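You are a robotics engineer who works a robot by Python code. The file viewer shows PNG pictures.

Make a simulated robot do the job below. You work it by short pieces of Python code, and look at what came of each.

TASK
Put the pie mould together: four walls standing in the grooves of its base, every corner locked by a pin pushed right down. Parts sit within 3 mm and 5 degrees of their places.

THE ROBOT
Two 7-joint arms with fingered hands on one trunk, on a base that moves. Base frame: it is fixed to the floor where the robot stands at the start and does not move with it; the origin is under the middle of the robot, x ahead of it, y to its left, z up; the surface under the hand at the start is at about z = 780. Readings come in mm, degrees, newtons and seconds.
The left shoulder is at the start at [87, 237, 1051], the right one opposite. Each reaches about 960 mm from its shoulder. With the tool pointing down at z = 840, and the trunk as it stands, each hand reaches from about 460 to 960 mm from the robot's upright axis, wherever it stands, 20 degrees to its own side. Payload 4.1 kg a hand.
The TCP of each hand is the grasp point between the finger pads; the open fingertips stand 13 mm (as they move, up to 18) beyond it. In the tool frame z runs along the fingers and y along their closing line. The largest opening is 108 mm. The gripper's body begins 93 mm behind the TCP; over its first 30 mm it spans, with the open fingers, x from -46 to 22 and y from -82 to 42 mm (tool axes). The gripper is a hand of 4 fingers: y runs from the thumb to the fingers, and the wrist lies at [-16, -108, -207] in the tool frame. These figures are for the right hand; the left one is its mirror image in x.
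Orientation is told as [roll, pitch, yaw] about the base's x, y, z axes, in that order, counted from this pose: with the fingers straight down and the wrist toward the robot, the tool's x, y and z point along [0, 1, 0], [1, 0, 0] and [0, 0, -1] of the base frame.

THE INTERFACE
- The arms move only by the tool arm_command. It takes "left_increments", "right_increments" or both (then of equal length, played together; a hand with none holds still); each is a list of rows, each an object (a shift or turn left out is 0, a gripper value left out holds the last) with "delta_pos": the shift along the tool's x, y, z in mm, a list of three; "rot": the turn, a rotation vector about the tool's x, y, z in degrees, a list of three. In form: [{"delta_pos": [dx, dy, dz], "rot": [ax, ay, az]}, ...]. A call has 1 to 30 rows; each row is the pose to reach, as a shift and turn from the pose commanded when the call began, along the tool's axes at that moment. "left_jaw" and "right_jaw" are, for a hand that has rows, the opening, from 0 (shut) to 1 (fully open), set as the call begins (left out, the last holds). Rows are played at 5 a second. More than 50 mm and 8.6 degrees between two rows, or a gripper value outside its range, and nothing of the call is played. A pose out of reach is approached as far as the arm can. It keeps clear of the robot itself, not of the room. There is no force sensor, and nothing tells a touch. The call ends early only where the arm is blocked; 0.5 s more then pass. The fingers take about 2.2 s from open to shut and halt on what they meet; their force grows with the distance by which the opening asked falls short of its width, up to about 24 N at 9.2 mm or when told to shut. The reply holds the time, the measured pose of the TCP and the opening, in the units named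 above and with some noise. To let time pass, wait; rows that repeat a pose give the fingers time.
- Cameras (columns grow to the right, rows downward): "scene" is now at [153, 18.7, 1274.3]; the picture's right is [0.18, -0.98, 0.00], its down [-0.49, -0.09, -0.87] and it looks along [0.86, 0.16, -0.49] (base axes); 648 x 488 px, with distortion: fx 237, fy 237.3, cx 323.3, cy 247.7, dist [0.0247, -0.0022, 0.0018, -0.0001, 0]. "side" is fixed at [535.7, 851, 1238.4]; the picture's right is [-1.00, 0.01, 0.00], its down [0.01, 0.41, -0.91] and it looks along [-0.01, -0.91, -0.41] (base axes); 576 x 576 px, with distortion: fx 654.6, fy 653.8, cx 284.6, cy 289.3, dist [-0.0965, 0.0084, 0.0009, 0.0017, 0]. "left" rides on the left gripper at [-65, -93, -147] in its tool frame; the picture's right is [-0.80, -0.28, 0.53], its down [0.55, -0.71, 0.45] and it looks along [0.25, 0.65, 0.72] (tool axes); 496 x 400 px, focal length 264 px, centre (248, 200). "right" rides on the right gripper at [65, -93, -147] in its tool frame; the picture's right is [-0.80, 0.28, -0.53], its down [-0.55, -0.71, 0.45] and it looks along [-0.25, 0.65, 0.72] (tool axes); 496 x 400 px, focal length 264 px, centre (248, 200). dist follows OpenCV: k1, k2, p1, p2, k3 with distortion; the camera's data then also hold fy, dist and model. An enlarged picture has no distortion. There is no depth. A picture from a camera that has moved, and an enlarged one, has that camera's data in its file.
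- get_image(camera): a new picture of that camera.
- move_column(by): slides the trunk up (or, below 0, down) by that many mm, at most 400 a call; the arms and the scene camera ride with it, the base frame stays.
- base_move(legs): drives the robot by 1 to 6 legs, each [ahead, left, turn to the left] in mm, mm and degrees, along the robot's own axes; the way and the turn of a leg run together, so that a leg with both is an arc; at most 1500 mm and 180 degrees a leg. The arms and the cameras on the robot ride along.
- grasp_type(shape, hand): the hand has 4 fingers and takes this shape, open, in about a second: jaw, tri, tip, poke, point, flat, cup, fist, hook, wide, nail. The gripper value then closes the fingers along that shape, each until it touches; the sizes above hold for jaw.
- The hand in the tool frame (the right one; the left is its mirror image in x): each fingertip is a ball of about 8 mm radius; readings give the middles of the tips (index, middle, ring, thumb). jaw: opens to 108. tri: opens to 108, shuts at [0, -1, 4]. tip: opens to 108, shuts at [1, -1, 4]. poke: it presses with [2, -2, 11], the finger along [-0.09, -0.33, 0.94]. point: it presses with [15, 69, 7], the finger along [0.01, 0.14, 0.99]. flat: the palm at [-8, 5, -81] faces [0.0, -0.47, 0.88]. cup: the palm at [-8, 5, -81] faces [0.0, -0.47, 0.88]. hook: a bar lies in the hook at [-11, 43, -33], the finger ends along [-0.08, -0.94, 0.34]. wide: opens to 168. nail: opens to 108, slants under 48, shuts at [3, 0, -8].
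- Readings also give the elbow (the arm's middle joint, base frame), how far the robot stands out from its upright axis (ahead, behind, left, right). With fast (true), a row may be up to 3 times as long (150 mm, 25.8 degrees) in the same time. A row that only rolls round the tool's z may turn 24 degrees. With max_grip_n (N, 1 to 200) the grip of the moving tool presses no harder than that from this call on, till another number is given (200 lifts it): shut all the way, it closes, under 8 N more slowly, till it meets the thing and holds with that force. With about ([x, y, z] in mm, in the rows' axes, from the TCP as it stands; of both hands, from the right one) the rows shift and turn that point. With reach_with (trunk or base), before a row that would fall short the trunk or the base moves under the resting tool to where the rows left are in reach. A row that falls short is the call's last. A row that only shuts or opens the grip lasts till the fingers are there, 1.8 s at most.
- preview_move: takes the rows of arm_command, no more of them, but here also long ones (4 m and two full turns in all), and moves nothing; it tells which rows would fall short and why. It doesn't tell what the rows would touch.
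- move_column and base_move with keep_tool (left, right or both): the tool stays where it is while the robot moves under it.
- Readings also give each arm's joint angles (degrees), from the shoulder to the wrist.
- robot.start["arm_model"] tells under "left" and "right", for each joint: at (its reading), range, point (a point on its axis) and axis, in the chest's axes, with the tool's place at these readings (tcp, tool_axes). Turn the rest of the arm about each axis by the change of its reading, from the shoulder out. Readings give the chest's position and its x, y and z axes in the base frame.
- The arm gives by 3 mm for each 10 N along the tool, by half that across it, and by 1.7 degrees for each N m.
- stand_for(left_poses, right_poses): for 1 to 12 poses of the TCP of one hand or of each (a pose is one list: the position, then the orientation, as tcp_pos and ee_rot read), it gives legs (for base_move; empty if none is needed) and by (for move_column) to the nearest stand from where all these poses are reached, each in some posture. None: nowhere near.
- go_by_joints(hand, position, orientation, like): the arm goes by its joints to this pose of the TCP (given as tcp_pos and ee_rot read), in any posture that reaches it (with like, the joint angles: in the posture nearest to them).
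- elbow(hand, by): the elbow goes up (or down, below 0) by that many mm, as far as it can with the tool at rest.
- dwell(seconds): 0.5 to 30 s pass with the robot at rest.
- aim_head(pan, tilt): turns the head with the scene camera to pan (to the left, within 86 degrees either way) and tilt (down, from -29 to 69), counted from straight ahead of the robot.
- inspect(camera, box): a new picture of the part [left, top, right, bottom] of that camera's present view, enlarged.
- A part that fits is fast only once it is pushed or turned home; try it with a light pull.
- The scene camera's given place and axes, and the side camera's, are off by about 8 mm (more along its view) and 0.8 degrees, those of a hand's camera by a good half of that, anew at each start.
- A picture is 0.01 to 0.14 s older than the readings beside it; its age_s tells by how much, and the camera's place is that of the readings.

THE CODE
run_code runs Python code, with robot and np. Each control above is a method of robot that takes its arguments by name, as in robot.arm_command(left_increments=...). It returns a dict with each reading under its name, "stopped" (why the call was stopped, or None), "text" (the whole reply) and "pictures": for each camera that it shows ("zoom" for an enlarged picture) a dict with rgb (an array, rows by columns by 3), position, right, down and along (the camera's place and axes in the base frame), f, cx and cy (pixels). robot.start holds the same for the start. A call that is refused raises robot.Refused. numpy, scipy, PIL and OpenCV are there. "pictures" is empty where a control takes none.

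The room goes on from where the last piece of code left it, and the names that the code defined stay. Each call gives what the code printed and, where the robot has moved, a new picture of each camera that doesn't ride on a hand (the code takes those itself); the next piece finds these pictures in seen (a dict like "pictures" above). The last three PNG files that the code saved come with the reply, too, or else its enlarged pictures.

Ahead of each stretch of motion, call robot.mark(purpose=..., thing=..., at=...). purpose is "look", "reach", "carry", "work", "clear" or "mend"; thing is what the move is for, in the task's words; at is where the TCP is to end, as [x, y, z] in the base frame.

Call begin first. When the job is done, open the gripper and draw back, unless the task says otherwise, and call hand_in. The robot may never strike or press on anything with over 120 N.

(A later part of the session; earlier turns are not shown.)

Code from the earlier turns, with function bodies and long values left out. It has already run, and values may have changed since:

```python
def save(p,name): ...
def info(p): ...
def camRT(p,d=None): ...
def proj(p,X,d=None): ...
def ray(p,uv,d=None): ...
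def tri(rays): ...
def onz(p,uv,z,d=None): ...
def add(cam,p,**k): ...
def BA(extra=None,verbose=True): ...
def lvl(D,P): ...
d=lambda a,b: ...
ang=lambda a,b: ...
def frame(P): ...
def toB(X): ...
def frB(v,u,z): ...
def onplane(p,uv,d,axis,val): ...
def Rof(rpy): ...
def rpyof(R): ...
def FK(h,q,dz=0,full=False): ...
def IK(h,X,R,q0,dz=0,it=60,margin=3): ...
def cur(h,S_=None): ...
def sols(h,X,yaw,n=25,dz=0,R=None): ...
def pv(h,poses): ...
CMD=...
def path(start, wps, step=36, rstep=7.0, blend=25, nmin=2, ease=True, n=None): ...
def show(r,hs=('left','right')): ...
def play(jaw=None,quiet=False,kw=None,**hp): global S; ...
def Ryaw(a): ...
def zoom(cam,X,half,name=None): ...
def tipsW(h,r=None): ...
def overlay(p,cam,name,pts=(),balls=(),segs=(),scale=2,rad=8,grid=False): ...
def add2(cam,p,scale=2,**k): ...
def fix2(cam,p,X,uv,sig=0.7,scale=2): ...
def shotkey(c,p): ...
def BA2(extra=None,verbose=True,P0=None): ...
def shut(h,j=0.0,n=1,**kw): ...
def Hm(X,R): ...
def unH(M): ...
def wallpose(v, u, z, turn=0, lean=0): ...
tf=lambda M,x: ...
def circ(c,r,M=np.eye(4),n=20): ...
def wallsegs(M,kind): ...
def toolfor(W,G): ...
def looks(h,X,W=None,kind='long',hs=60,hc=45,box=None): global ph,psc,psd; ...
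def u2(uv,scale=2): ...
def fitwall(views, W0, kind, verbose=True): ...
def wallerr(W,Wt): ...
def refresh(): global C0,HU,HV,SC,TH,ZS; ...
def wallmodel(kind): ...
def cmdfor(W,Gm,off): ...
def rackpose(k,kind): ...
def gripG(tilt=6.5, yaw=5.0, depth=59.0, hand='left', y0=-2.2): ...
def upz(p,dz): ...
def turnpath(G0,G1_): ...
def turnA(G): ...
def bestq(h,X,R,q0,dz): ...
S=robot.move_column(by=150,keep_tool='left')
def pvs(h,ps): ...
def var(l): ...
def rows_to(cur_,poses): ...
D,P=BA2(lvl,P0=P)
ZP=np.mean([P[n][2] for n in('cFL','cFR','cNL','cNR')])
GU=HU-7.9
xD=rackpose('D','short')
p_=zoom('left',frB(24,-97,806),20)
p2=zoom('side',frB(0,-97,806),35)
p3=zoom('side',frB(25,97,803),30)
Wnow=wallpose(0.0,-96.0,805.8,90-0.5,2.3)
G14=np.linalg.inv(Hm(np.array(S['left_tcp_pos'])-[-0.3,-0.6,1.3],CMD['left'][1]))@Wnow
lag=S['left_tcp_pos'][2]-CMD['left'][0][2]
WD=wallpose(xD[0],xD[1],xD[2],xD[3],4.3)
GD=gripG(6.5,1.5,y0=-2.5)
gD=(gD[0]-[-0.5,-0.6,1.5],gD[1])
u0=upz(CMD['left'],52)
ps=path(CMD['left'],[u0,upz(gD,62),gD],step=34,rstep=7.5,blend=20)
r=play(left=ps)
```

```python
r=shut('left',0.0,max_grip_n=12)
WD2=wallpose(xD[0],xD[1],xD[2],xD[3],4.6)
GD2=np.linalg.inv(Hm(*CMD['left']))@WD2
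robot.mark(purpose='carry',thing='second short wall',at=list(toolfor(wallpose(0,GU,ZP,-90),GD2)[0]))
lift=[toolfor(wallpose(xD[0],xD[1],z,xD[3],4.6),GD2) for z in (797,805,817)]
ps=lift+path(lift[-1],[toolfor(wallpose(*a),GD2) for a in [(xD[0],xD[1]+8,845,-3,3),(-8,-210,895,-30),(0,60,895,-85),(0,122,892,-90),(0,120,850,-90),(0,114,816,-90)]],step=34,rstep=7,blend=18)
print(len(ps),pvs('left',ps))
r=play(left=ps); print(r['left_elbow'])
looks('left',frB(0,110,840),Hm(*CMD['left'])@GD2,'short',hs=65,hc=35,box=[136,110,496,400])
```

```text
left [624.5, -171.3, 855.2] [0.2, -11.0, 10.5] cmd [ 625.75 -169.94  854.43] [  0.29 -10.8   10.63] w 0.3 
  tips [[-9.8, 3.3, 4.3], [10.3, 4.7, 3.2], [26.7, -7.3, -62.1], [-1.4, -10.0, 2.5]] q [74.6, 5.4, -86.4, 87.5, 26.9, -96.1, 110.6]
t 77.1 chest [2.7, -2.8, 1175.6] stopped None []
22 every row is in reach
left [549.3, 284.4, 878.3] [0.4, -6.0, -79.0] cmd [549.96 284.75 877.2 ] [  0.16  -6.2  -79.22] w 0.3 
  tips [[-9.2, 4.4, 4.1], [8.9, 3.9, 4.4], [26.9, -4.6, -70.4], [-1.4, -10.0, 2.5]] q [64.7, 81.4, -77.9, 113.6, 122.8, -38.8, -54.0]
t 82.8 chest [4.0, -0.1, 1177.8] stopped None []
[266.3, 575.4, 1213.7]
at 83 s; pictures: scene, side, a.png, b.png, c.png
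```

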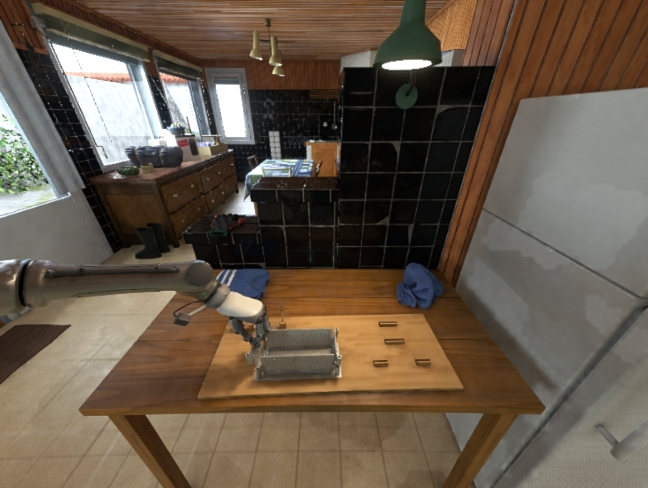

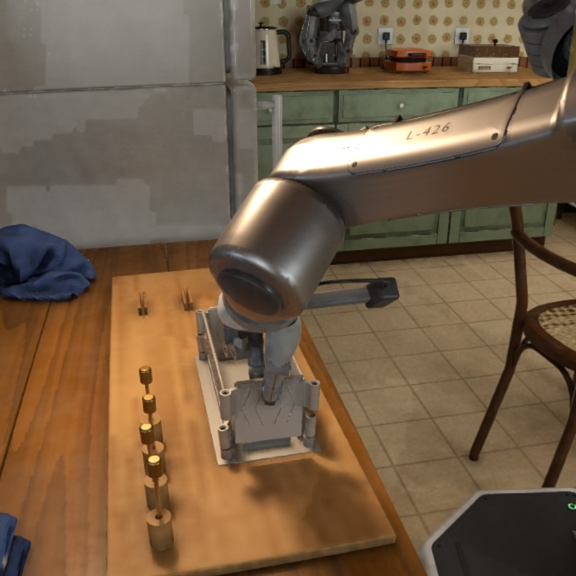

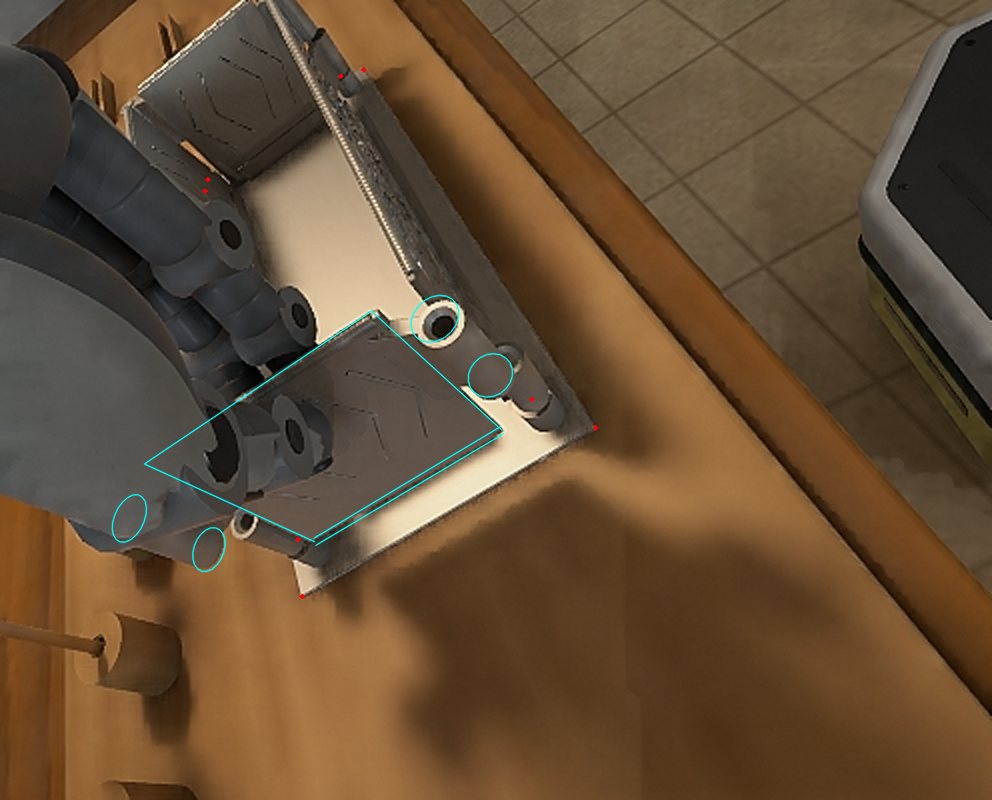

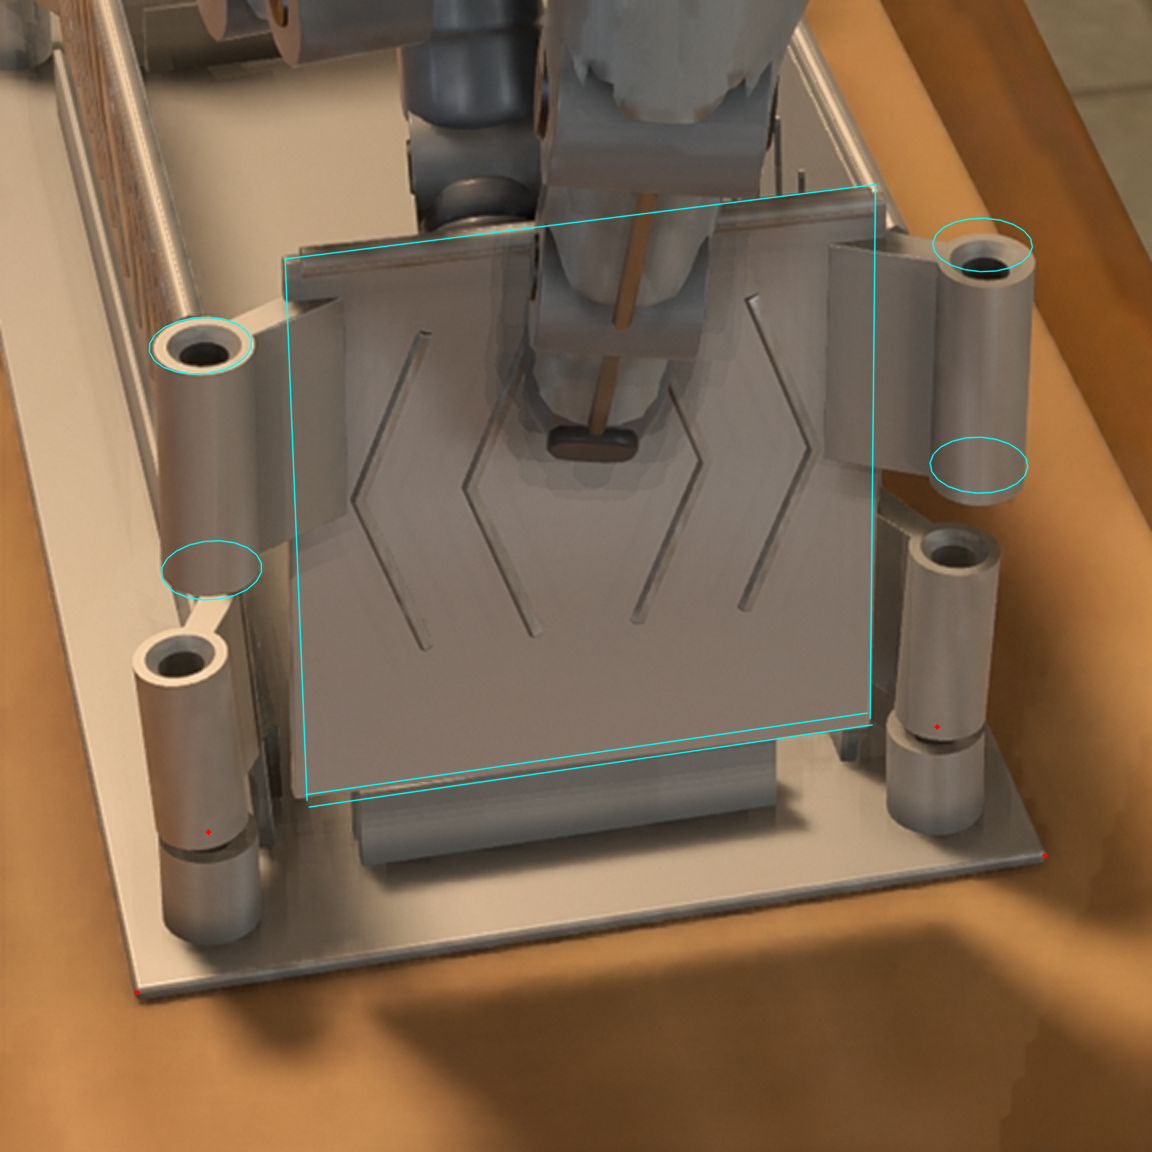

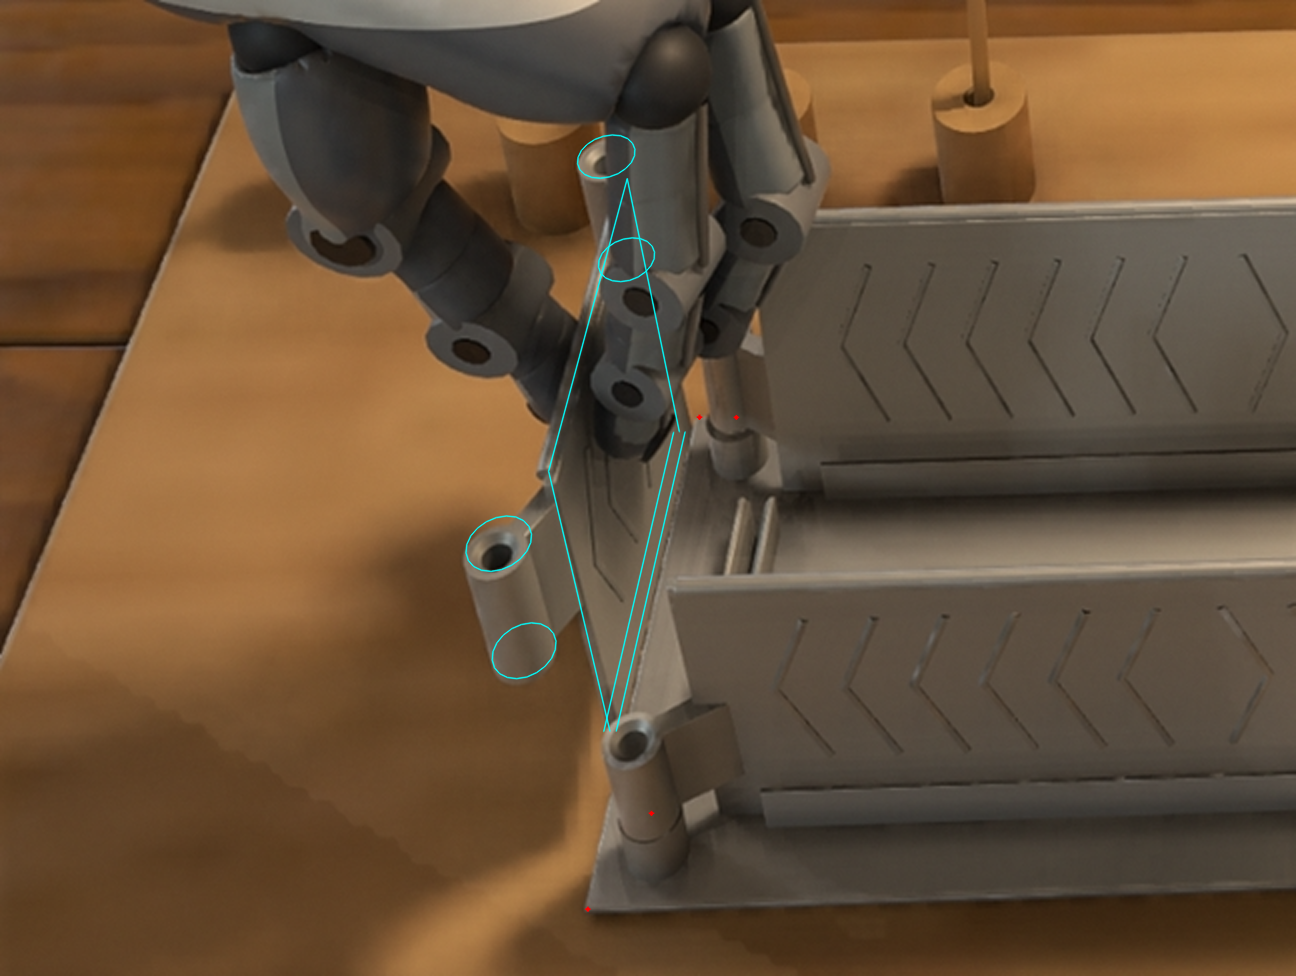

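```python
v15=[('scene',psc,dict(cNL=(587,910)),dict(kR=(497,551),biL=(691,430))),
('side',psd,dict(cFL=(138,993),cNL=(1045,856)),dict(kR=(986,260),kL=(204,347),boL=(305,797),boR=(872,722))),
('left',ph,dict(cNL=(595,428),cFL=(303,596)),dict(kR=(439,321),boR=(501,431),boL=(313,541)))]
W15=fitwall(v15,Hm(*CMD['left'])@GD2,'short'); print(wallerr(W15,wallpose(0,114,816,-90)))
G15=np.linalg.inv(Hm(*CMD['left']))@W15; print(G15)
r=play(left=path(CMD['left'],[toolfor(wallpose(0,102,811,-90),G15),toolfor(wallpose(0,GU,808.5,-90),G15)],n=5,blend=4))
looks('left',frB(0,100,835),Hm(*CMD['left'])@G15,'short',hs=65,hc=35,box=[136,110,496,400])
```

```text
rms 0.44 max 1.52
scene [-0.02 -0.03  0.01  0.01  0.01  0.  ]
side [-0.04 -0.05 -0.01  0.   -0.01  0.  ]
left [ 0.03  0.02 -0.05  0.04 -0.01  0.02]
kL [ 44.69 121.65 885.69]
kR [-45.5  122.34 884.73]
bL [ 34.53 111.87 815.73]
bR [-33.98 112.39 814.99]
tL [ 33.74 114.68 891.04]
tR [-34.77 115.21 890.3 ]
(array([-1.87, -0.27, -0.64]), array([-0.61,  1.61, -0.45]))
[[-0.02 -1.   -0.01 -0.35]
 [-1.    0.02  0.08 -7.71]
 [-0.08  0.01 -1.   61.37]
 [ 0.    0.    0.    1.  ]]
left [552.9, 268.4, 870.8] [-0.4, -4.3, -78.9] cmd [553.89 268.56 870.29] [ -0.48  -4.6  -78.71] w 0.3 
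  tips [[-9.4, 2.8, 3.3], [8.9, 3.9, 4.4], [26.9, -4.6, -70.4], [-1.4, -10.0, 2.5]] q [66.3, 78.9, -79.8, 114.2, 118.4, -38.2, -48.6]
t 84.2 chest [4.1, -0.2, 1177.8] stopped None []
at 84 s; pictures: scene, side, a.png, b.png, c.png
```

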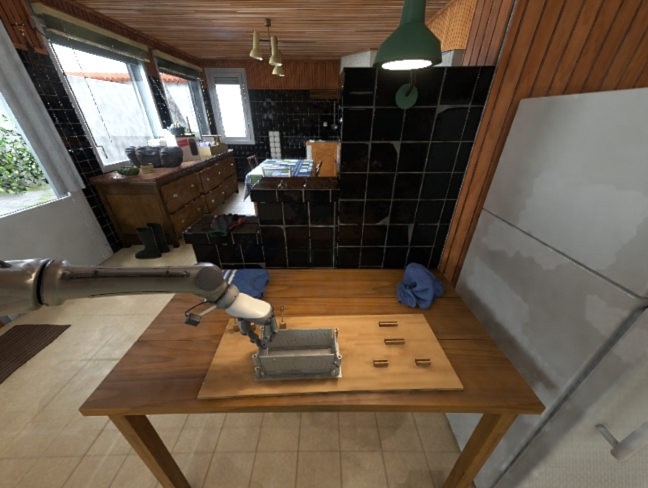

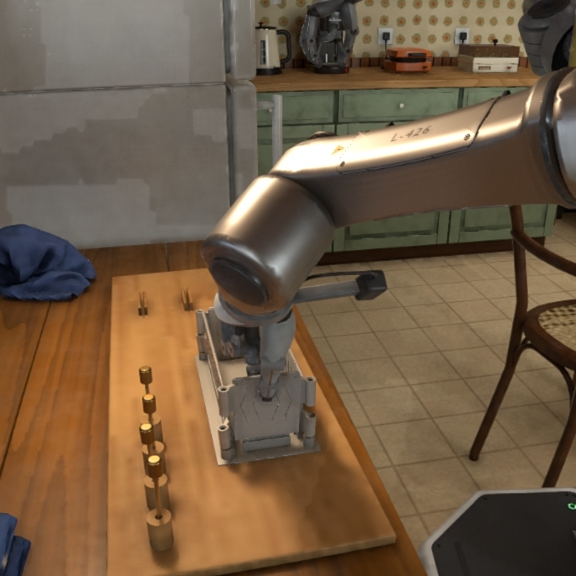

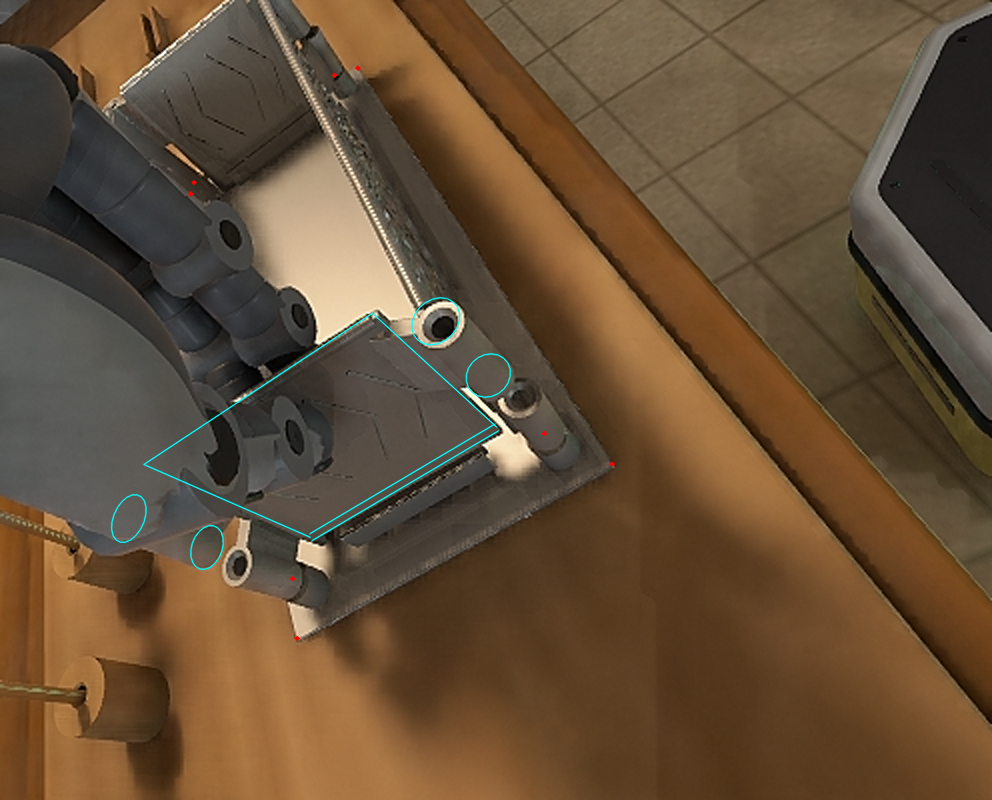

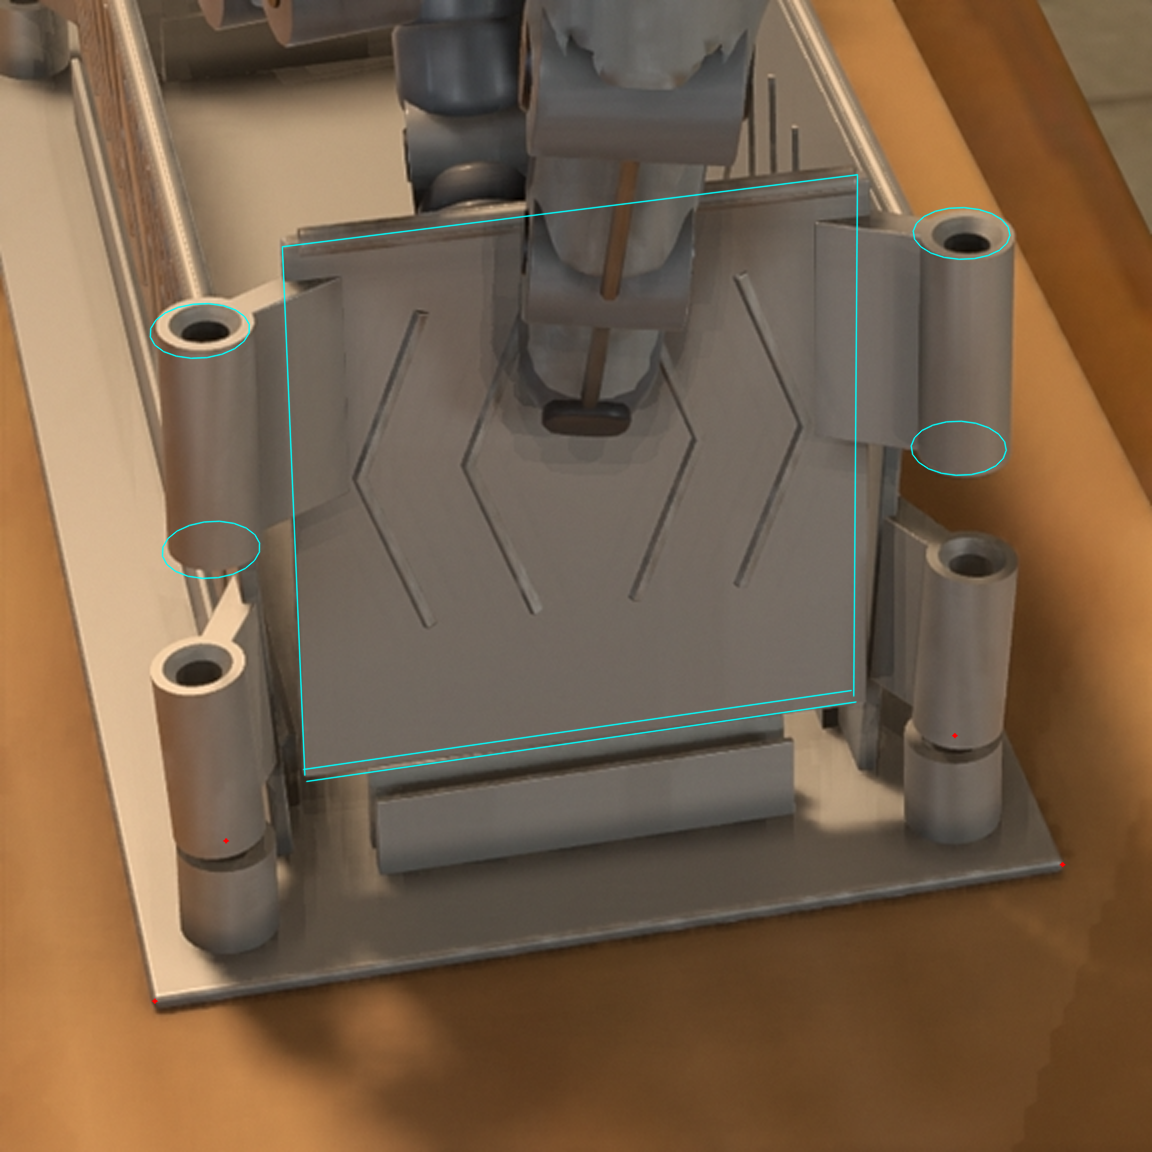

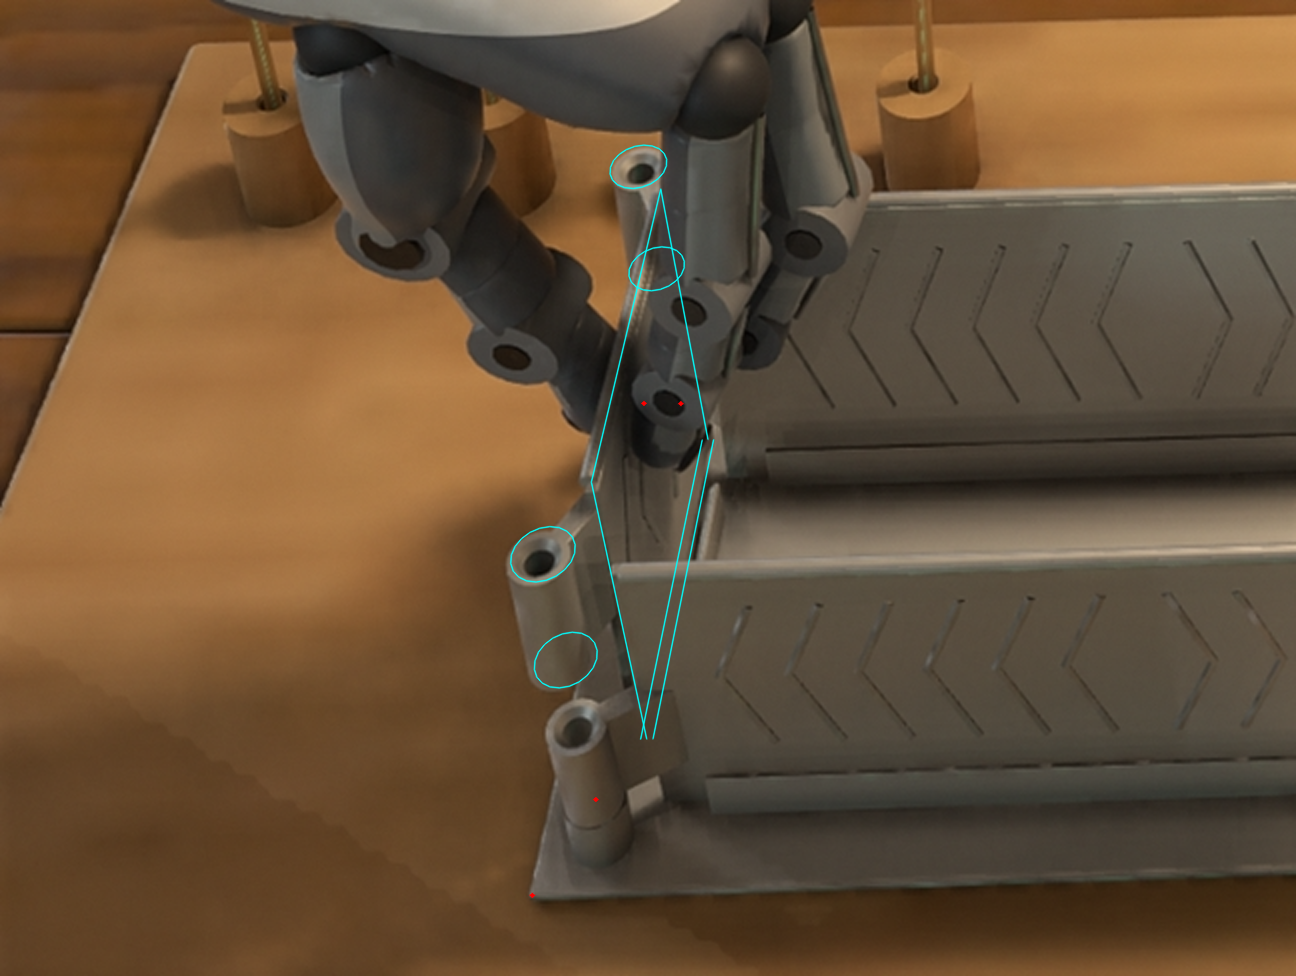

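```python
v16=[('scene',psc,dict(cNL=(531,898)),dict(kR=(540,559),kL=(640,169))),
('side',psd,dict(cFL=(155,1001),cNL=(1063,865)),dict(kR=(966,236),kL=(205,324),boL=(308,775),boR=(863,700))),
('left',ph,dict(cNL=(612,465),cFL=(299,640)),dict(kR=(440,323),boR=(501,432),boL=(313,541)))]
W16=fitwall(v16,Hm(*CMD['left'])@G15,'short'); print(wallerr(W16,wallpose(0,GU,808.5,-90)))
p_=zoom('left',frB(0,99,806),32); overlay(p_,'left','a.png')
for uv in ((378,800),(794,740)): print('lip',toB(onz(psd,u2(uv),805.8,D['side'])))
```

```text
rms 0.32 max 1.11
scene [-0.02 -0.05  0.06  0.03  0.01  0.  ]
side [-0.03 -0.02 -0.    0.   -0.    0.  ]
left [-0.19 -0.23 -0.12  0.11 -0.04  0.07]
kL [ 44.5  104.41 878.9 ]
kR [-45.7  105.5  878.52]
bL [ 33.85  96.42 808.77]
bR [-34.66  97.25 808.48]
tL [ 33.55  97.36 884.14]
tR [-34.97  98.19 883.85]
(array([-0.37,  0.41,  0.13]), array([-0.24,  0.18, -0.7 ]))
lip [ 25.87 100.54 805.8 ]
lip [-25.9  100.65 805.8 ]
at 84 s; pictures: a.png
```

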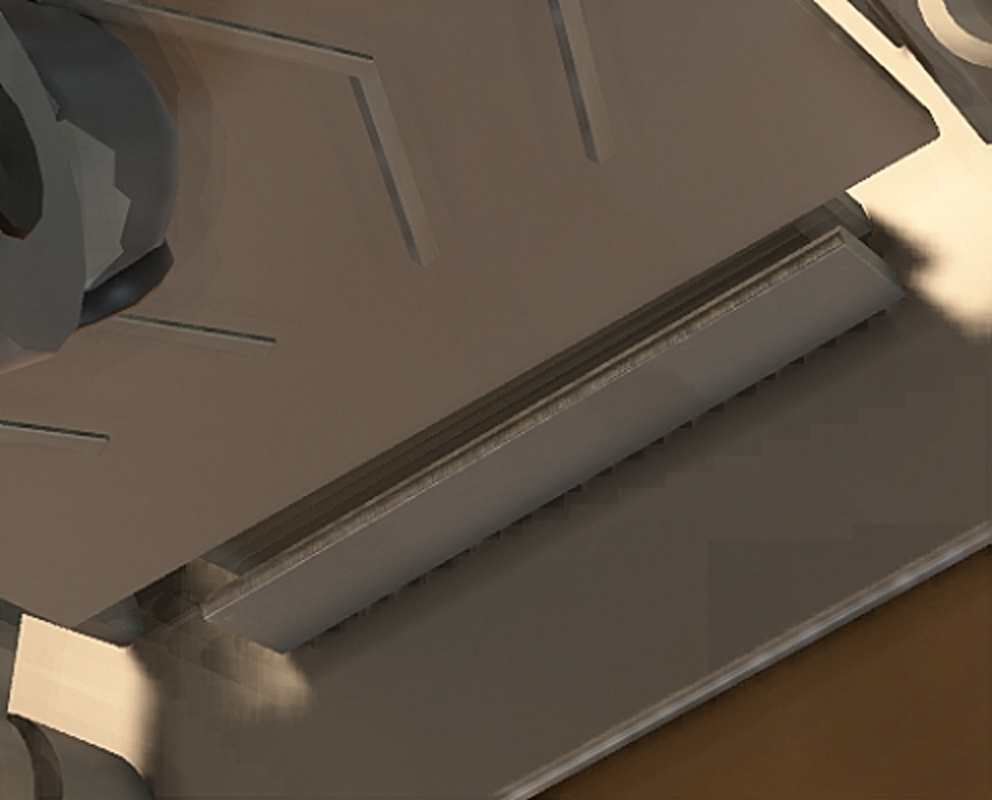

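```python
def line_uz(views,v):
    A=[];b=[]
    for cam,p,a,c in views:
        t,r1=ray(p,u2(a),D[cam]); _,r2=ray(p,u2(c),D[cam]); n=np.cross(r1,r2); n/=np.linalg.norm(n)
        o=frB(v,0,0); eu=frB(v,1,0)-o; A.append([n@eu,n[2]]); b.append(n@(t-o))
    return np.linalg.solve(A,b)
for v in (-26,26):
    lip=line_uz([('side',psd,(378,800),(794,740)),('left',p_,(207,621),(842,241))],v); ft=line_uz([('side',psd,(308,775),(863,700)),('left',p_,(75,623),(939,137))],v)
    print(v,lip,ft,'foot centre from slot centre',ft[0]-1.2-(lip[0]-3.45))
G16=np.linalg.inv(Hm(*CMD['left']))@W16
r=play(left=[toolfor(wallpose(0,GU+0.1,z,-90),G16) for z in (808.3,806.5,804,801.5)])
lag=S['left_tcp_pos'][2]-CMD['left'][0][2]; print('lag',lag)
if lag<2.6:
    r=play(left=[toolfor(wallpose(0,GU,z,-90),G16) for z in (798,795,ZP-0.7)])
looks('left',frB(0,100,830),wallpose(0,GU,ZP,-90),'short',hs=65,hc=35,box=[136,110,496,400])
```

```text
-26 [102.09 806.91] [101.01 810.66] foot centre from slot centre 1.171092438641395
26 [103.15 807.81] [ 99.86 810.36] foot centre from slot centre -1.038522682086949
left [553.7, 267.4, 865.7] [-0.5, -4.4, -78.0] cmd [554.51 269.   863.15] [ -0.72  -4.43 -77.99] w 0.3 
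  tips [[-8.5, 3.7, 3.6], [8.9, 3.9, 4.4], [26.9, -4.6, -70.4], [-1.4, -10.0, 2.5]] q [68.2, 79.1, -82.7, 114.2, 118.9, -36.4, -48.4]
t 85.5 chest [3.8, 0.2, 1173.0] stopped None []
lag 2.551809472703212
left [553.5, 268.7, 857.3] [-0.4, -4.4, -78.0] cmd [554.53 268.9  854.9 ] [ -0.72  -4.43 -77.99] w 0.3 
  tips [[-9.2, 3.1, 3.8], [8.9, 3.9, 4.4], [26.9, -4.6, -70.4], [-1.4, -10.0, 2.5]] q [67.4, 78.5, -82.8, 113.8, 118.4, -35.9, -48.7]
t 86.7 chest [3.6, -0.0, 1173.0] stopped None []
at 87 s; pictures: scene, side, a.png, b.png, c.png
```

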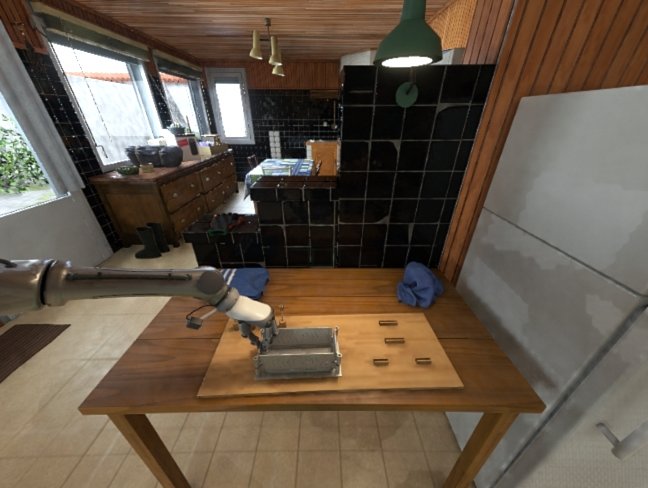

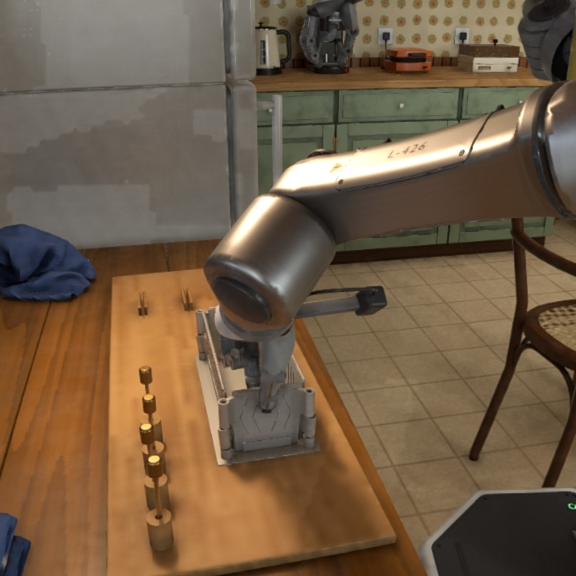

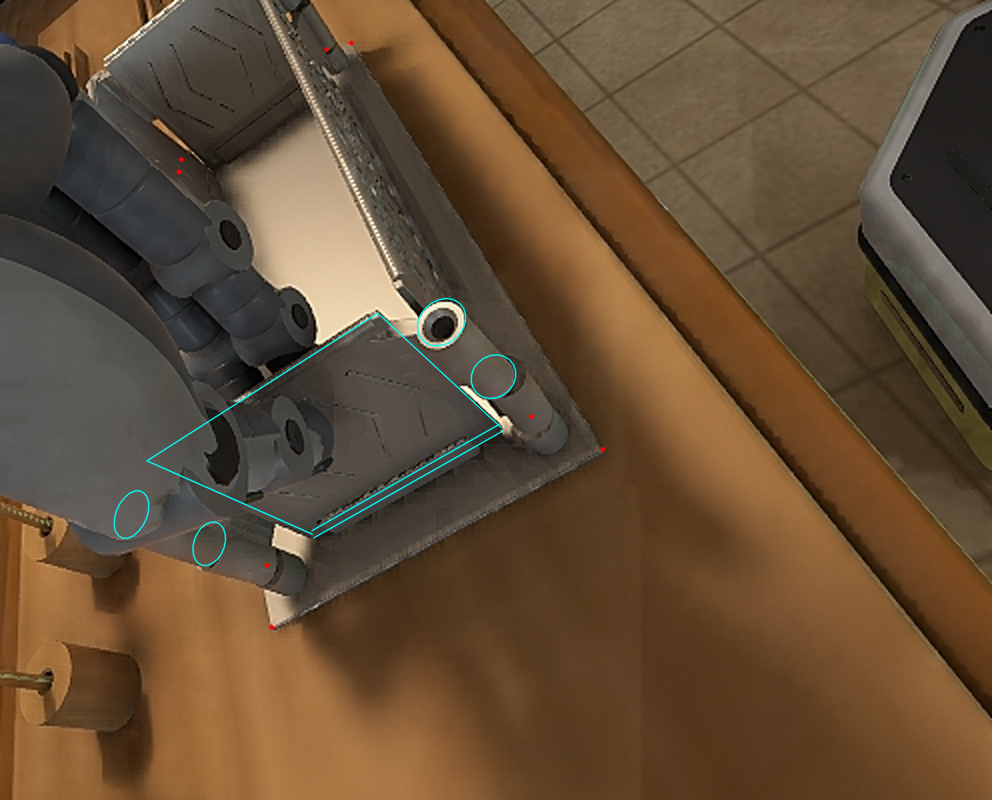

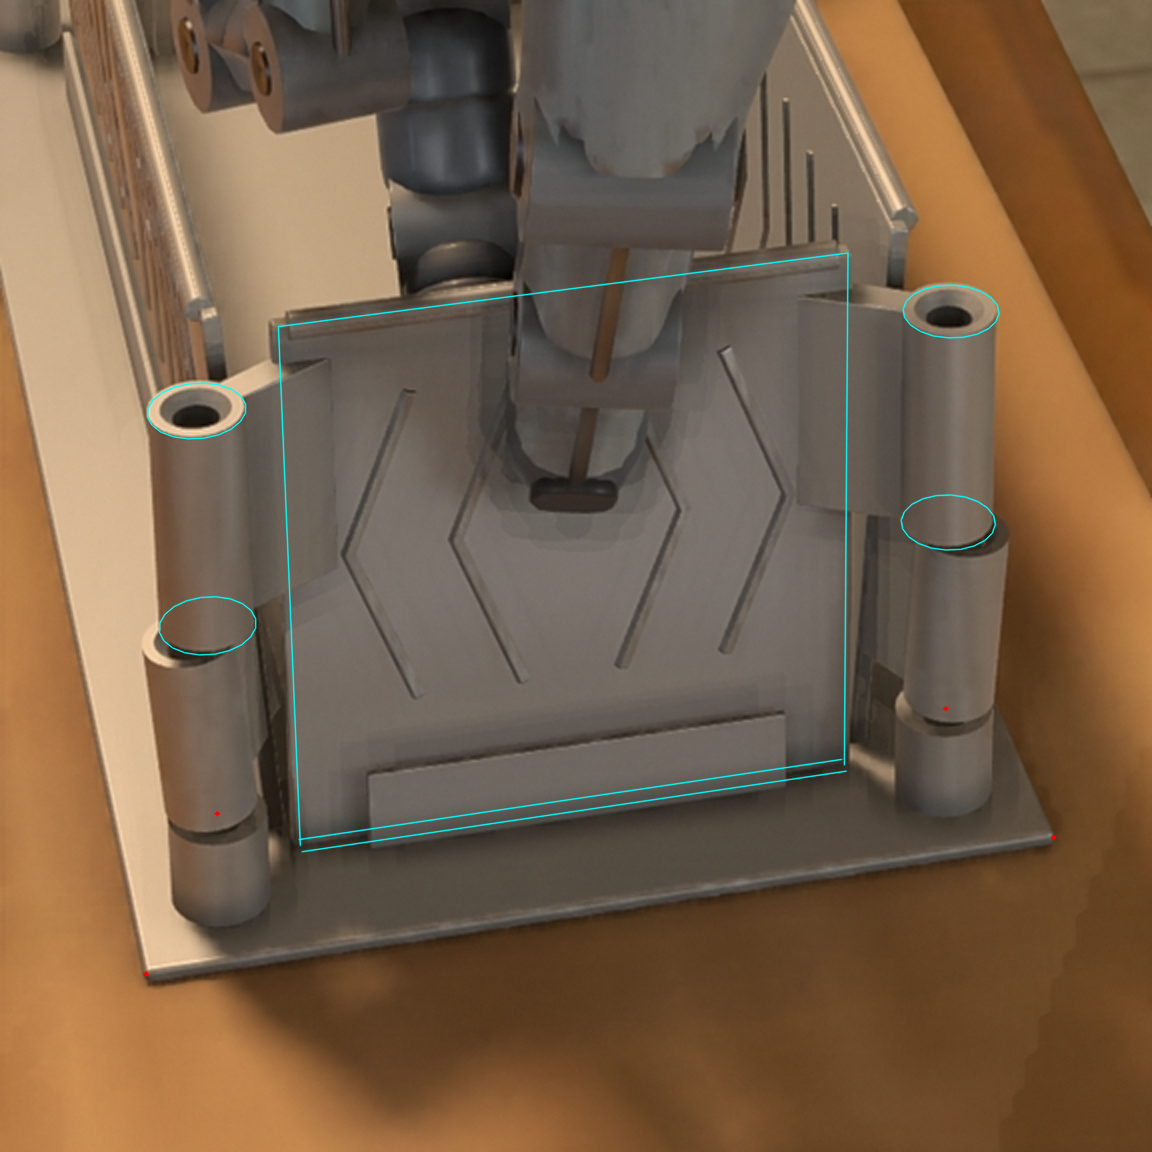

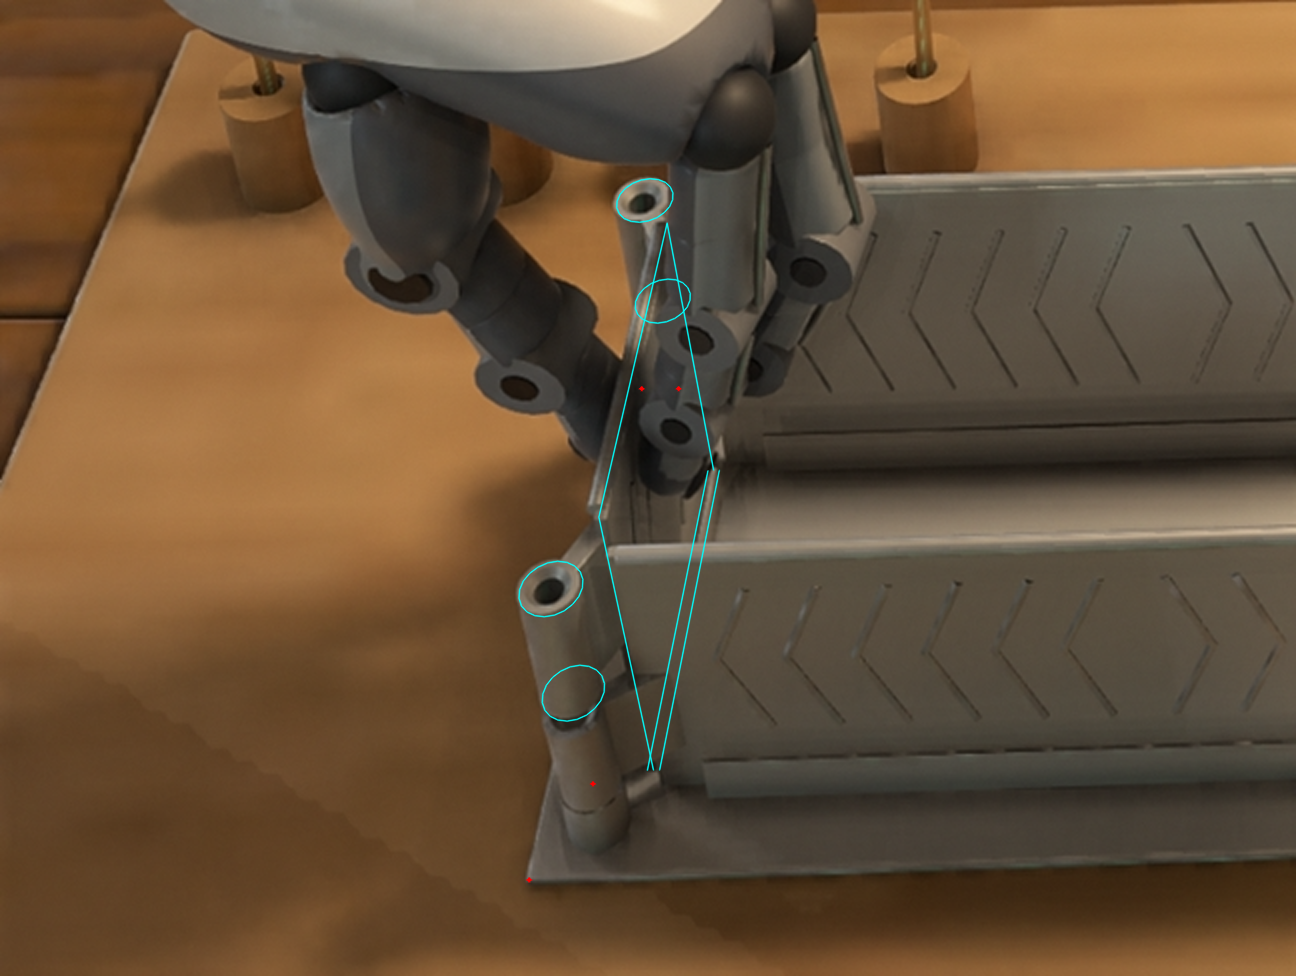

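```python
for n in ('P1','P2','P3','P4','H1','H2','H3','H4'): print(n,toB(P[n]))
u0=upz(CMD['left'],58)
ps=path(CMD['left'],[u0,(P['P1']*[1,1,0]+[0,0,925],Ryaw(-115))],step=32,rstep=7.5,blend=20)
print(len(ps),pvs('left',ps))
robot.mark(purpose='clear',thing='second short wall',at=list(u0[0]))
r=shut('left',0.27)
robot.mark(purpose='reach',thing='first pin',at=list(P['P1']-[0,0,4]))
r=play(left=ps)
S=robot.grasp_type(shape='tip',hand='left'); show(S,['left'])
ph=robot.inspect(camera='left',box=[136,110,496,400])['pictures']['zoom']
psd=zoom('side',frB(121,150,860),100); psc=zoom('scene',frB(121,140,860),35)
pts=[P[n] for n in P if n[0] in 'PHc']
overlay(ph,'left','a.png',pts,tipsW('left')); overlay(psd,'side','b.png',pts,tipsW('left')); overlay(psc,'scene','c.png',pts)
```

```text
P1 [117.55 208.69 885.13]
P2 [122.46 160.9  885.  ]
P3 [118.49 112.36 885.09]
P4 [119.77  57.64 884.9 ]
H1 [120.2  210.65 822.84]
H2 [120.35 160.21 822.81]
H3 [120.2  109.96 822.88]
H4 [120.4   60.01 822.94]
9 every row is in reach
left [553.0, 268.2, 856.3] [-0.5, -4.4, -78.0] cmd [554.53 268.9  854.9 ] [ -0.72  -4.43 -77.99] w 29.6 
  tips [[-10.5, 21.7, 3.5], [9.2, 21.5, 4.1], [27.2, -8.0, -59.7], [0.8, -22.3, 3.4]] q [67.4, 78.5, -82.9, 113.8, 118.3, -35.8, -48.6]
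t 88.5 chest [3.8, 0.1, 1173.0] stopped None []
left [642.0, 403.6, 927.5] [0.4, -0.2, -102.5] cmd [643.64 405.04 925.  ] [   0.      0.   -102.71] w 29.6 
  tips [[-10.5, 21.7, 3.5], [9.2, 21.5, 4.1], [27.2, -8.0, -59.7], [0.8, -22.3, 3.4]] q [71.7, 68.7, -71.7, 71.5, 131.7, -82.5, -89.7]
t 90.6 chest [4.3, 0.6, 1175.3] stopped None []
left [642.2, 403.4, 927.4] [0.2, 0.2, -102.6] cmd [643.64 405.04 925.  ] [   0.      0.   -102.71] w 106.0 
  tips [[-2.0, 60.2, 3.8], [10.4, -3.9, -45.7], [27.2, -8.0, -59.7], [6.8, -59.6, 1.7]] q [71.8, 68.7, -71.7, 71.7, 131.6, -82.4, -89.5]
t 91.5 chest [4.3, 0.6, 1175.3] stopped None []
at 92 s; pictures: scene, side, a.png, b.png, c.png
```

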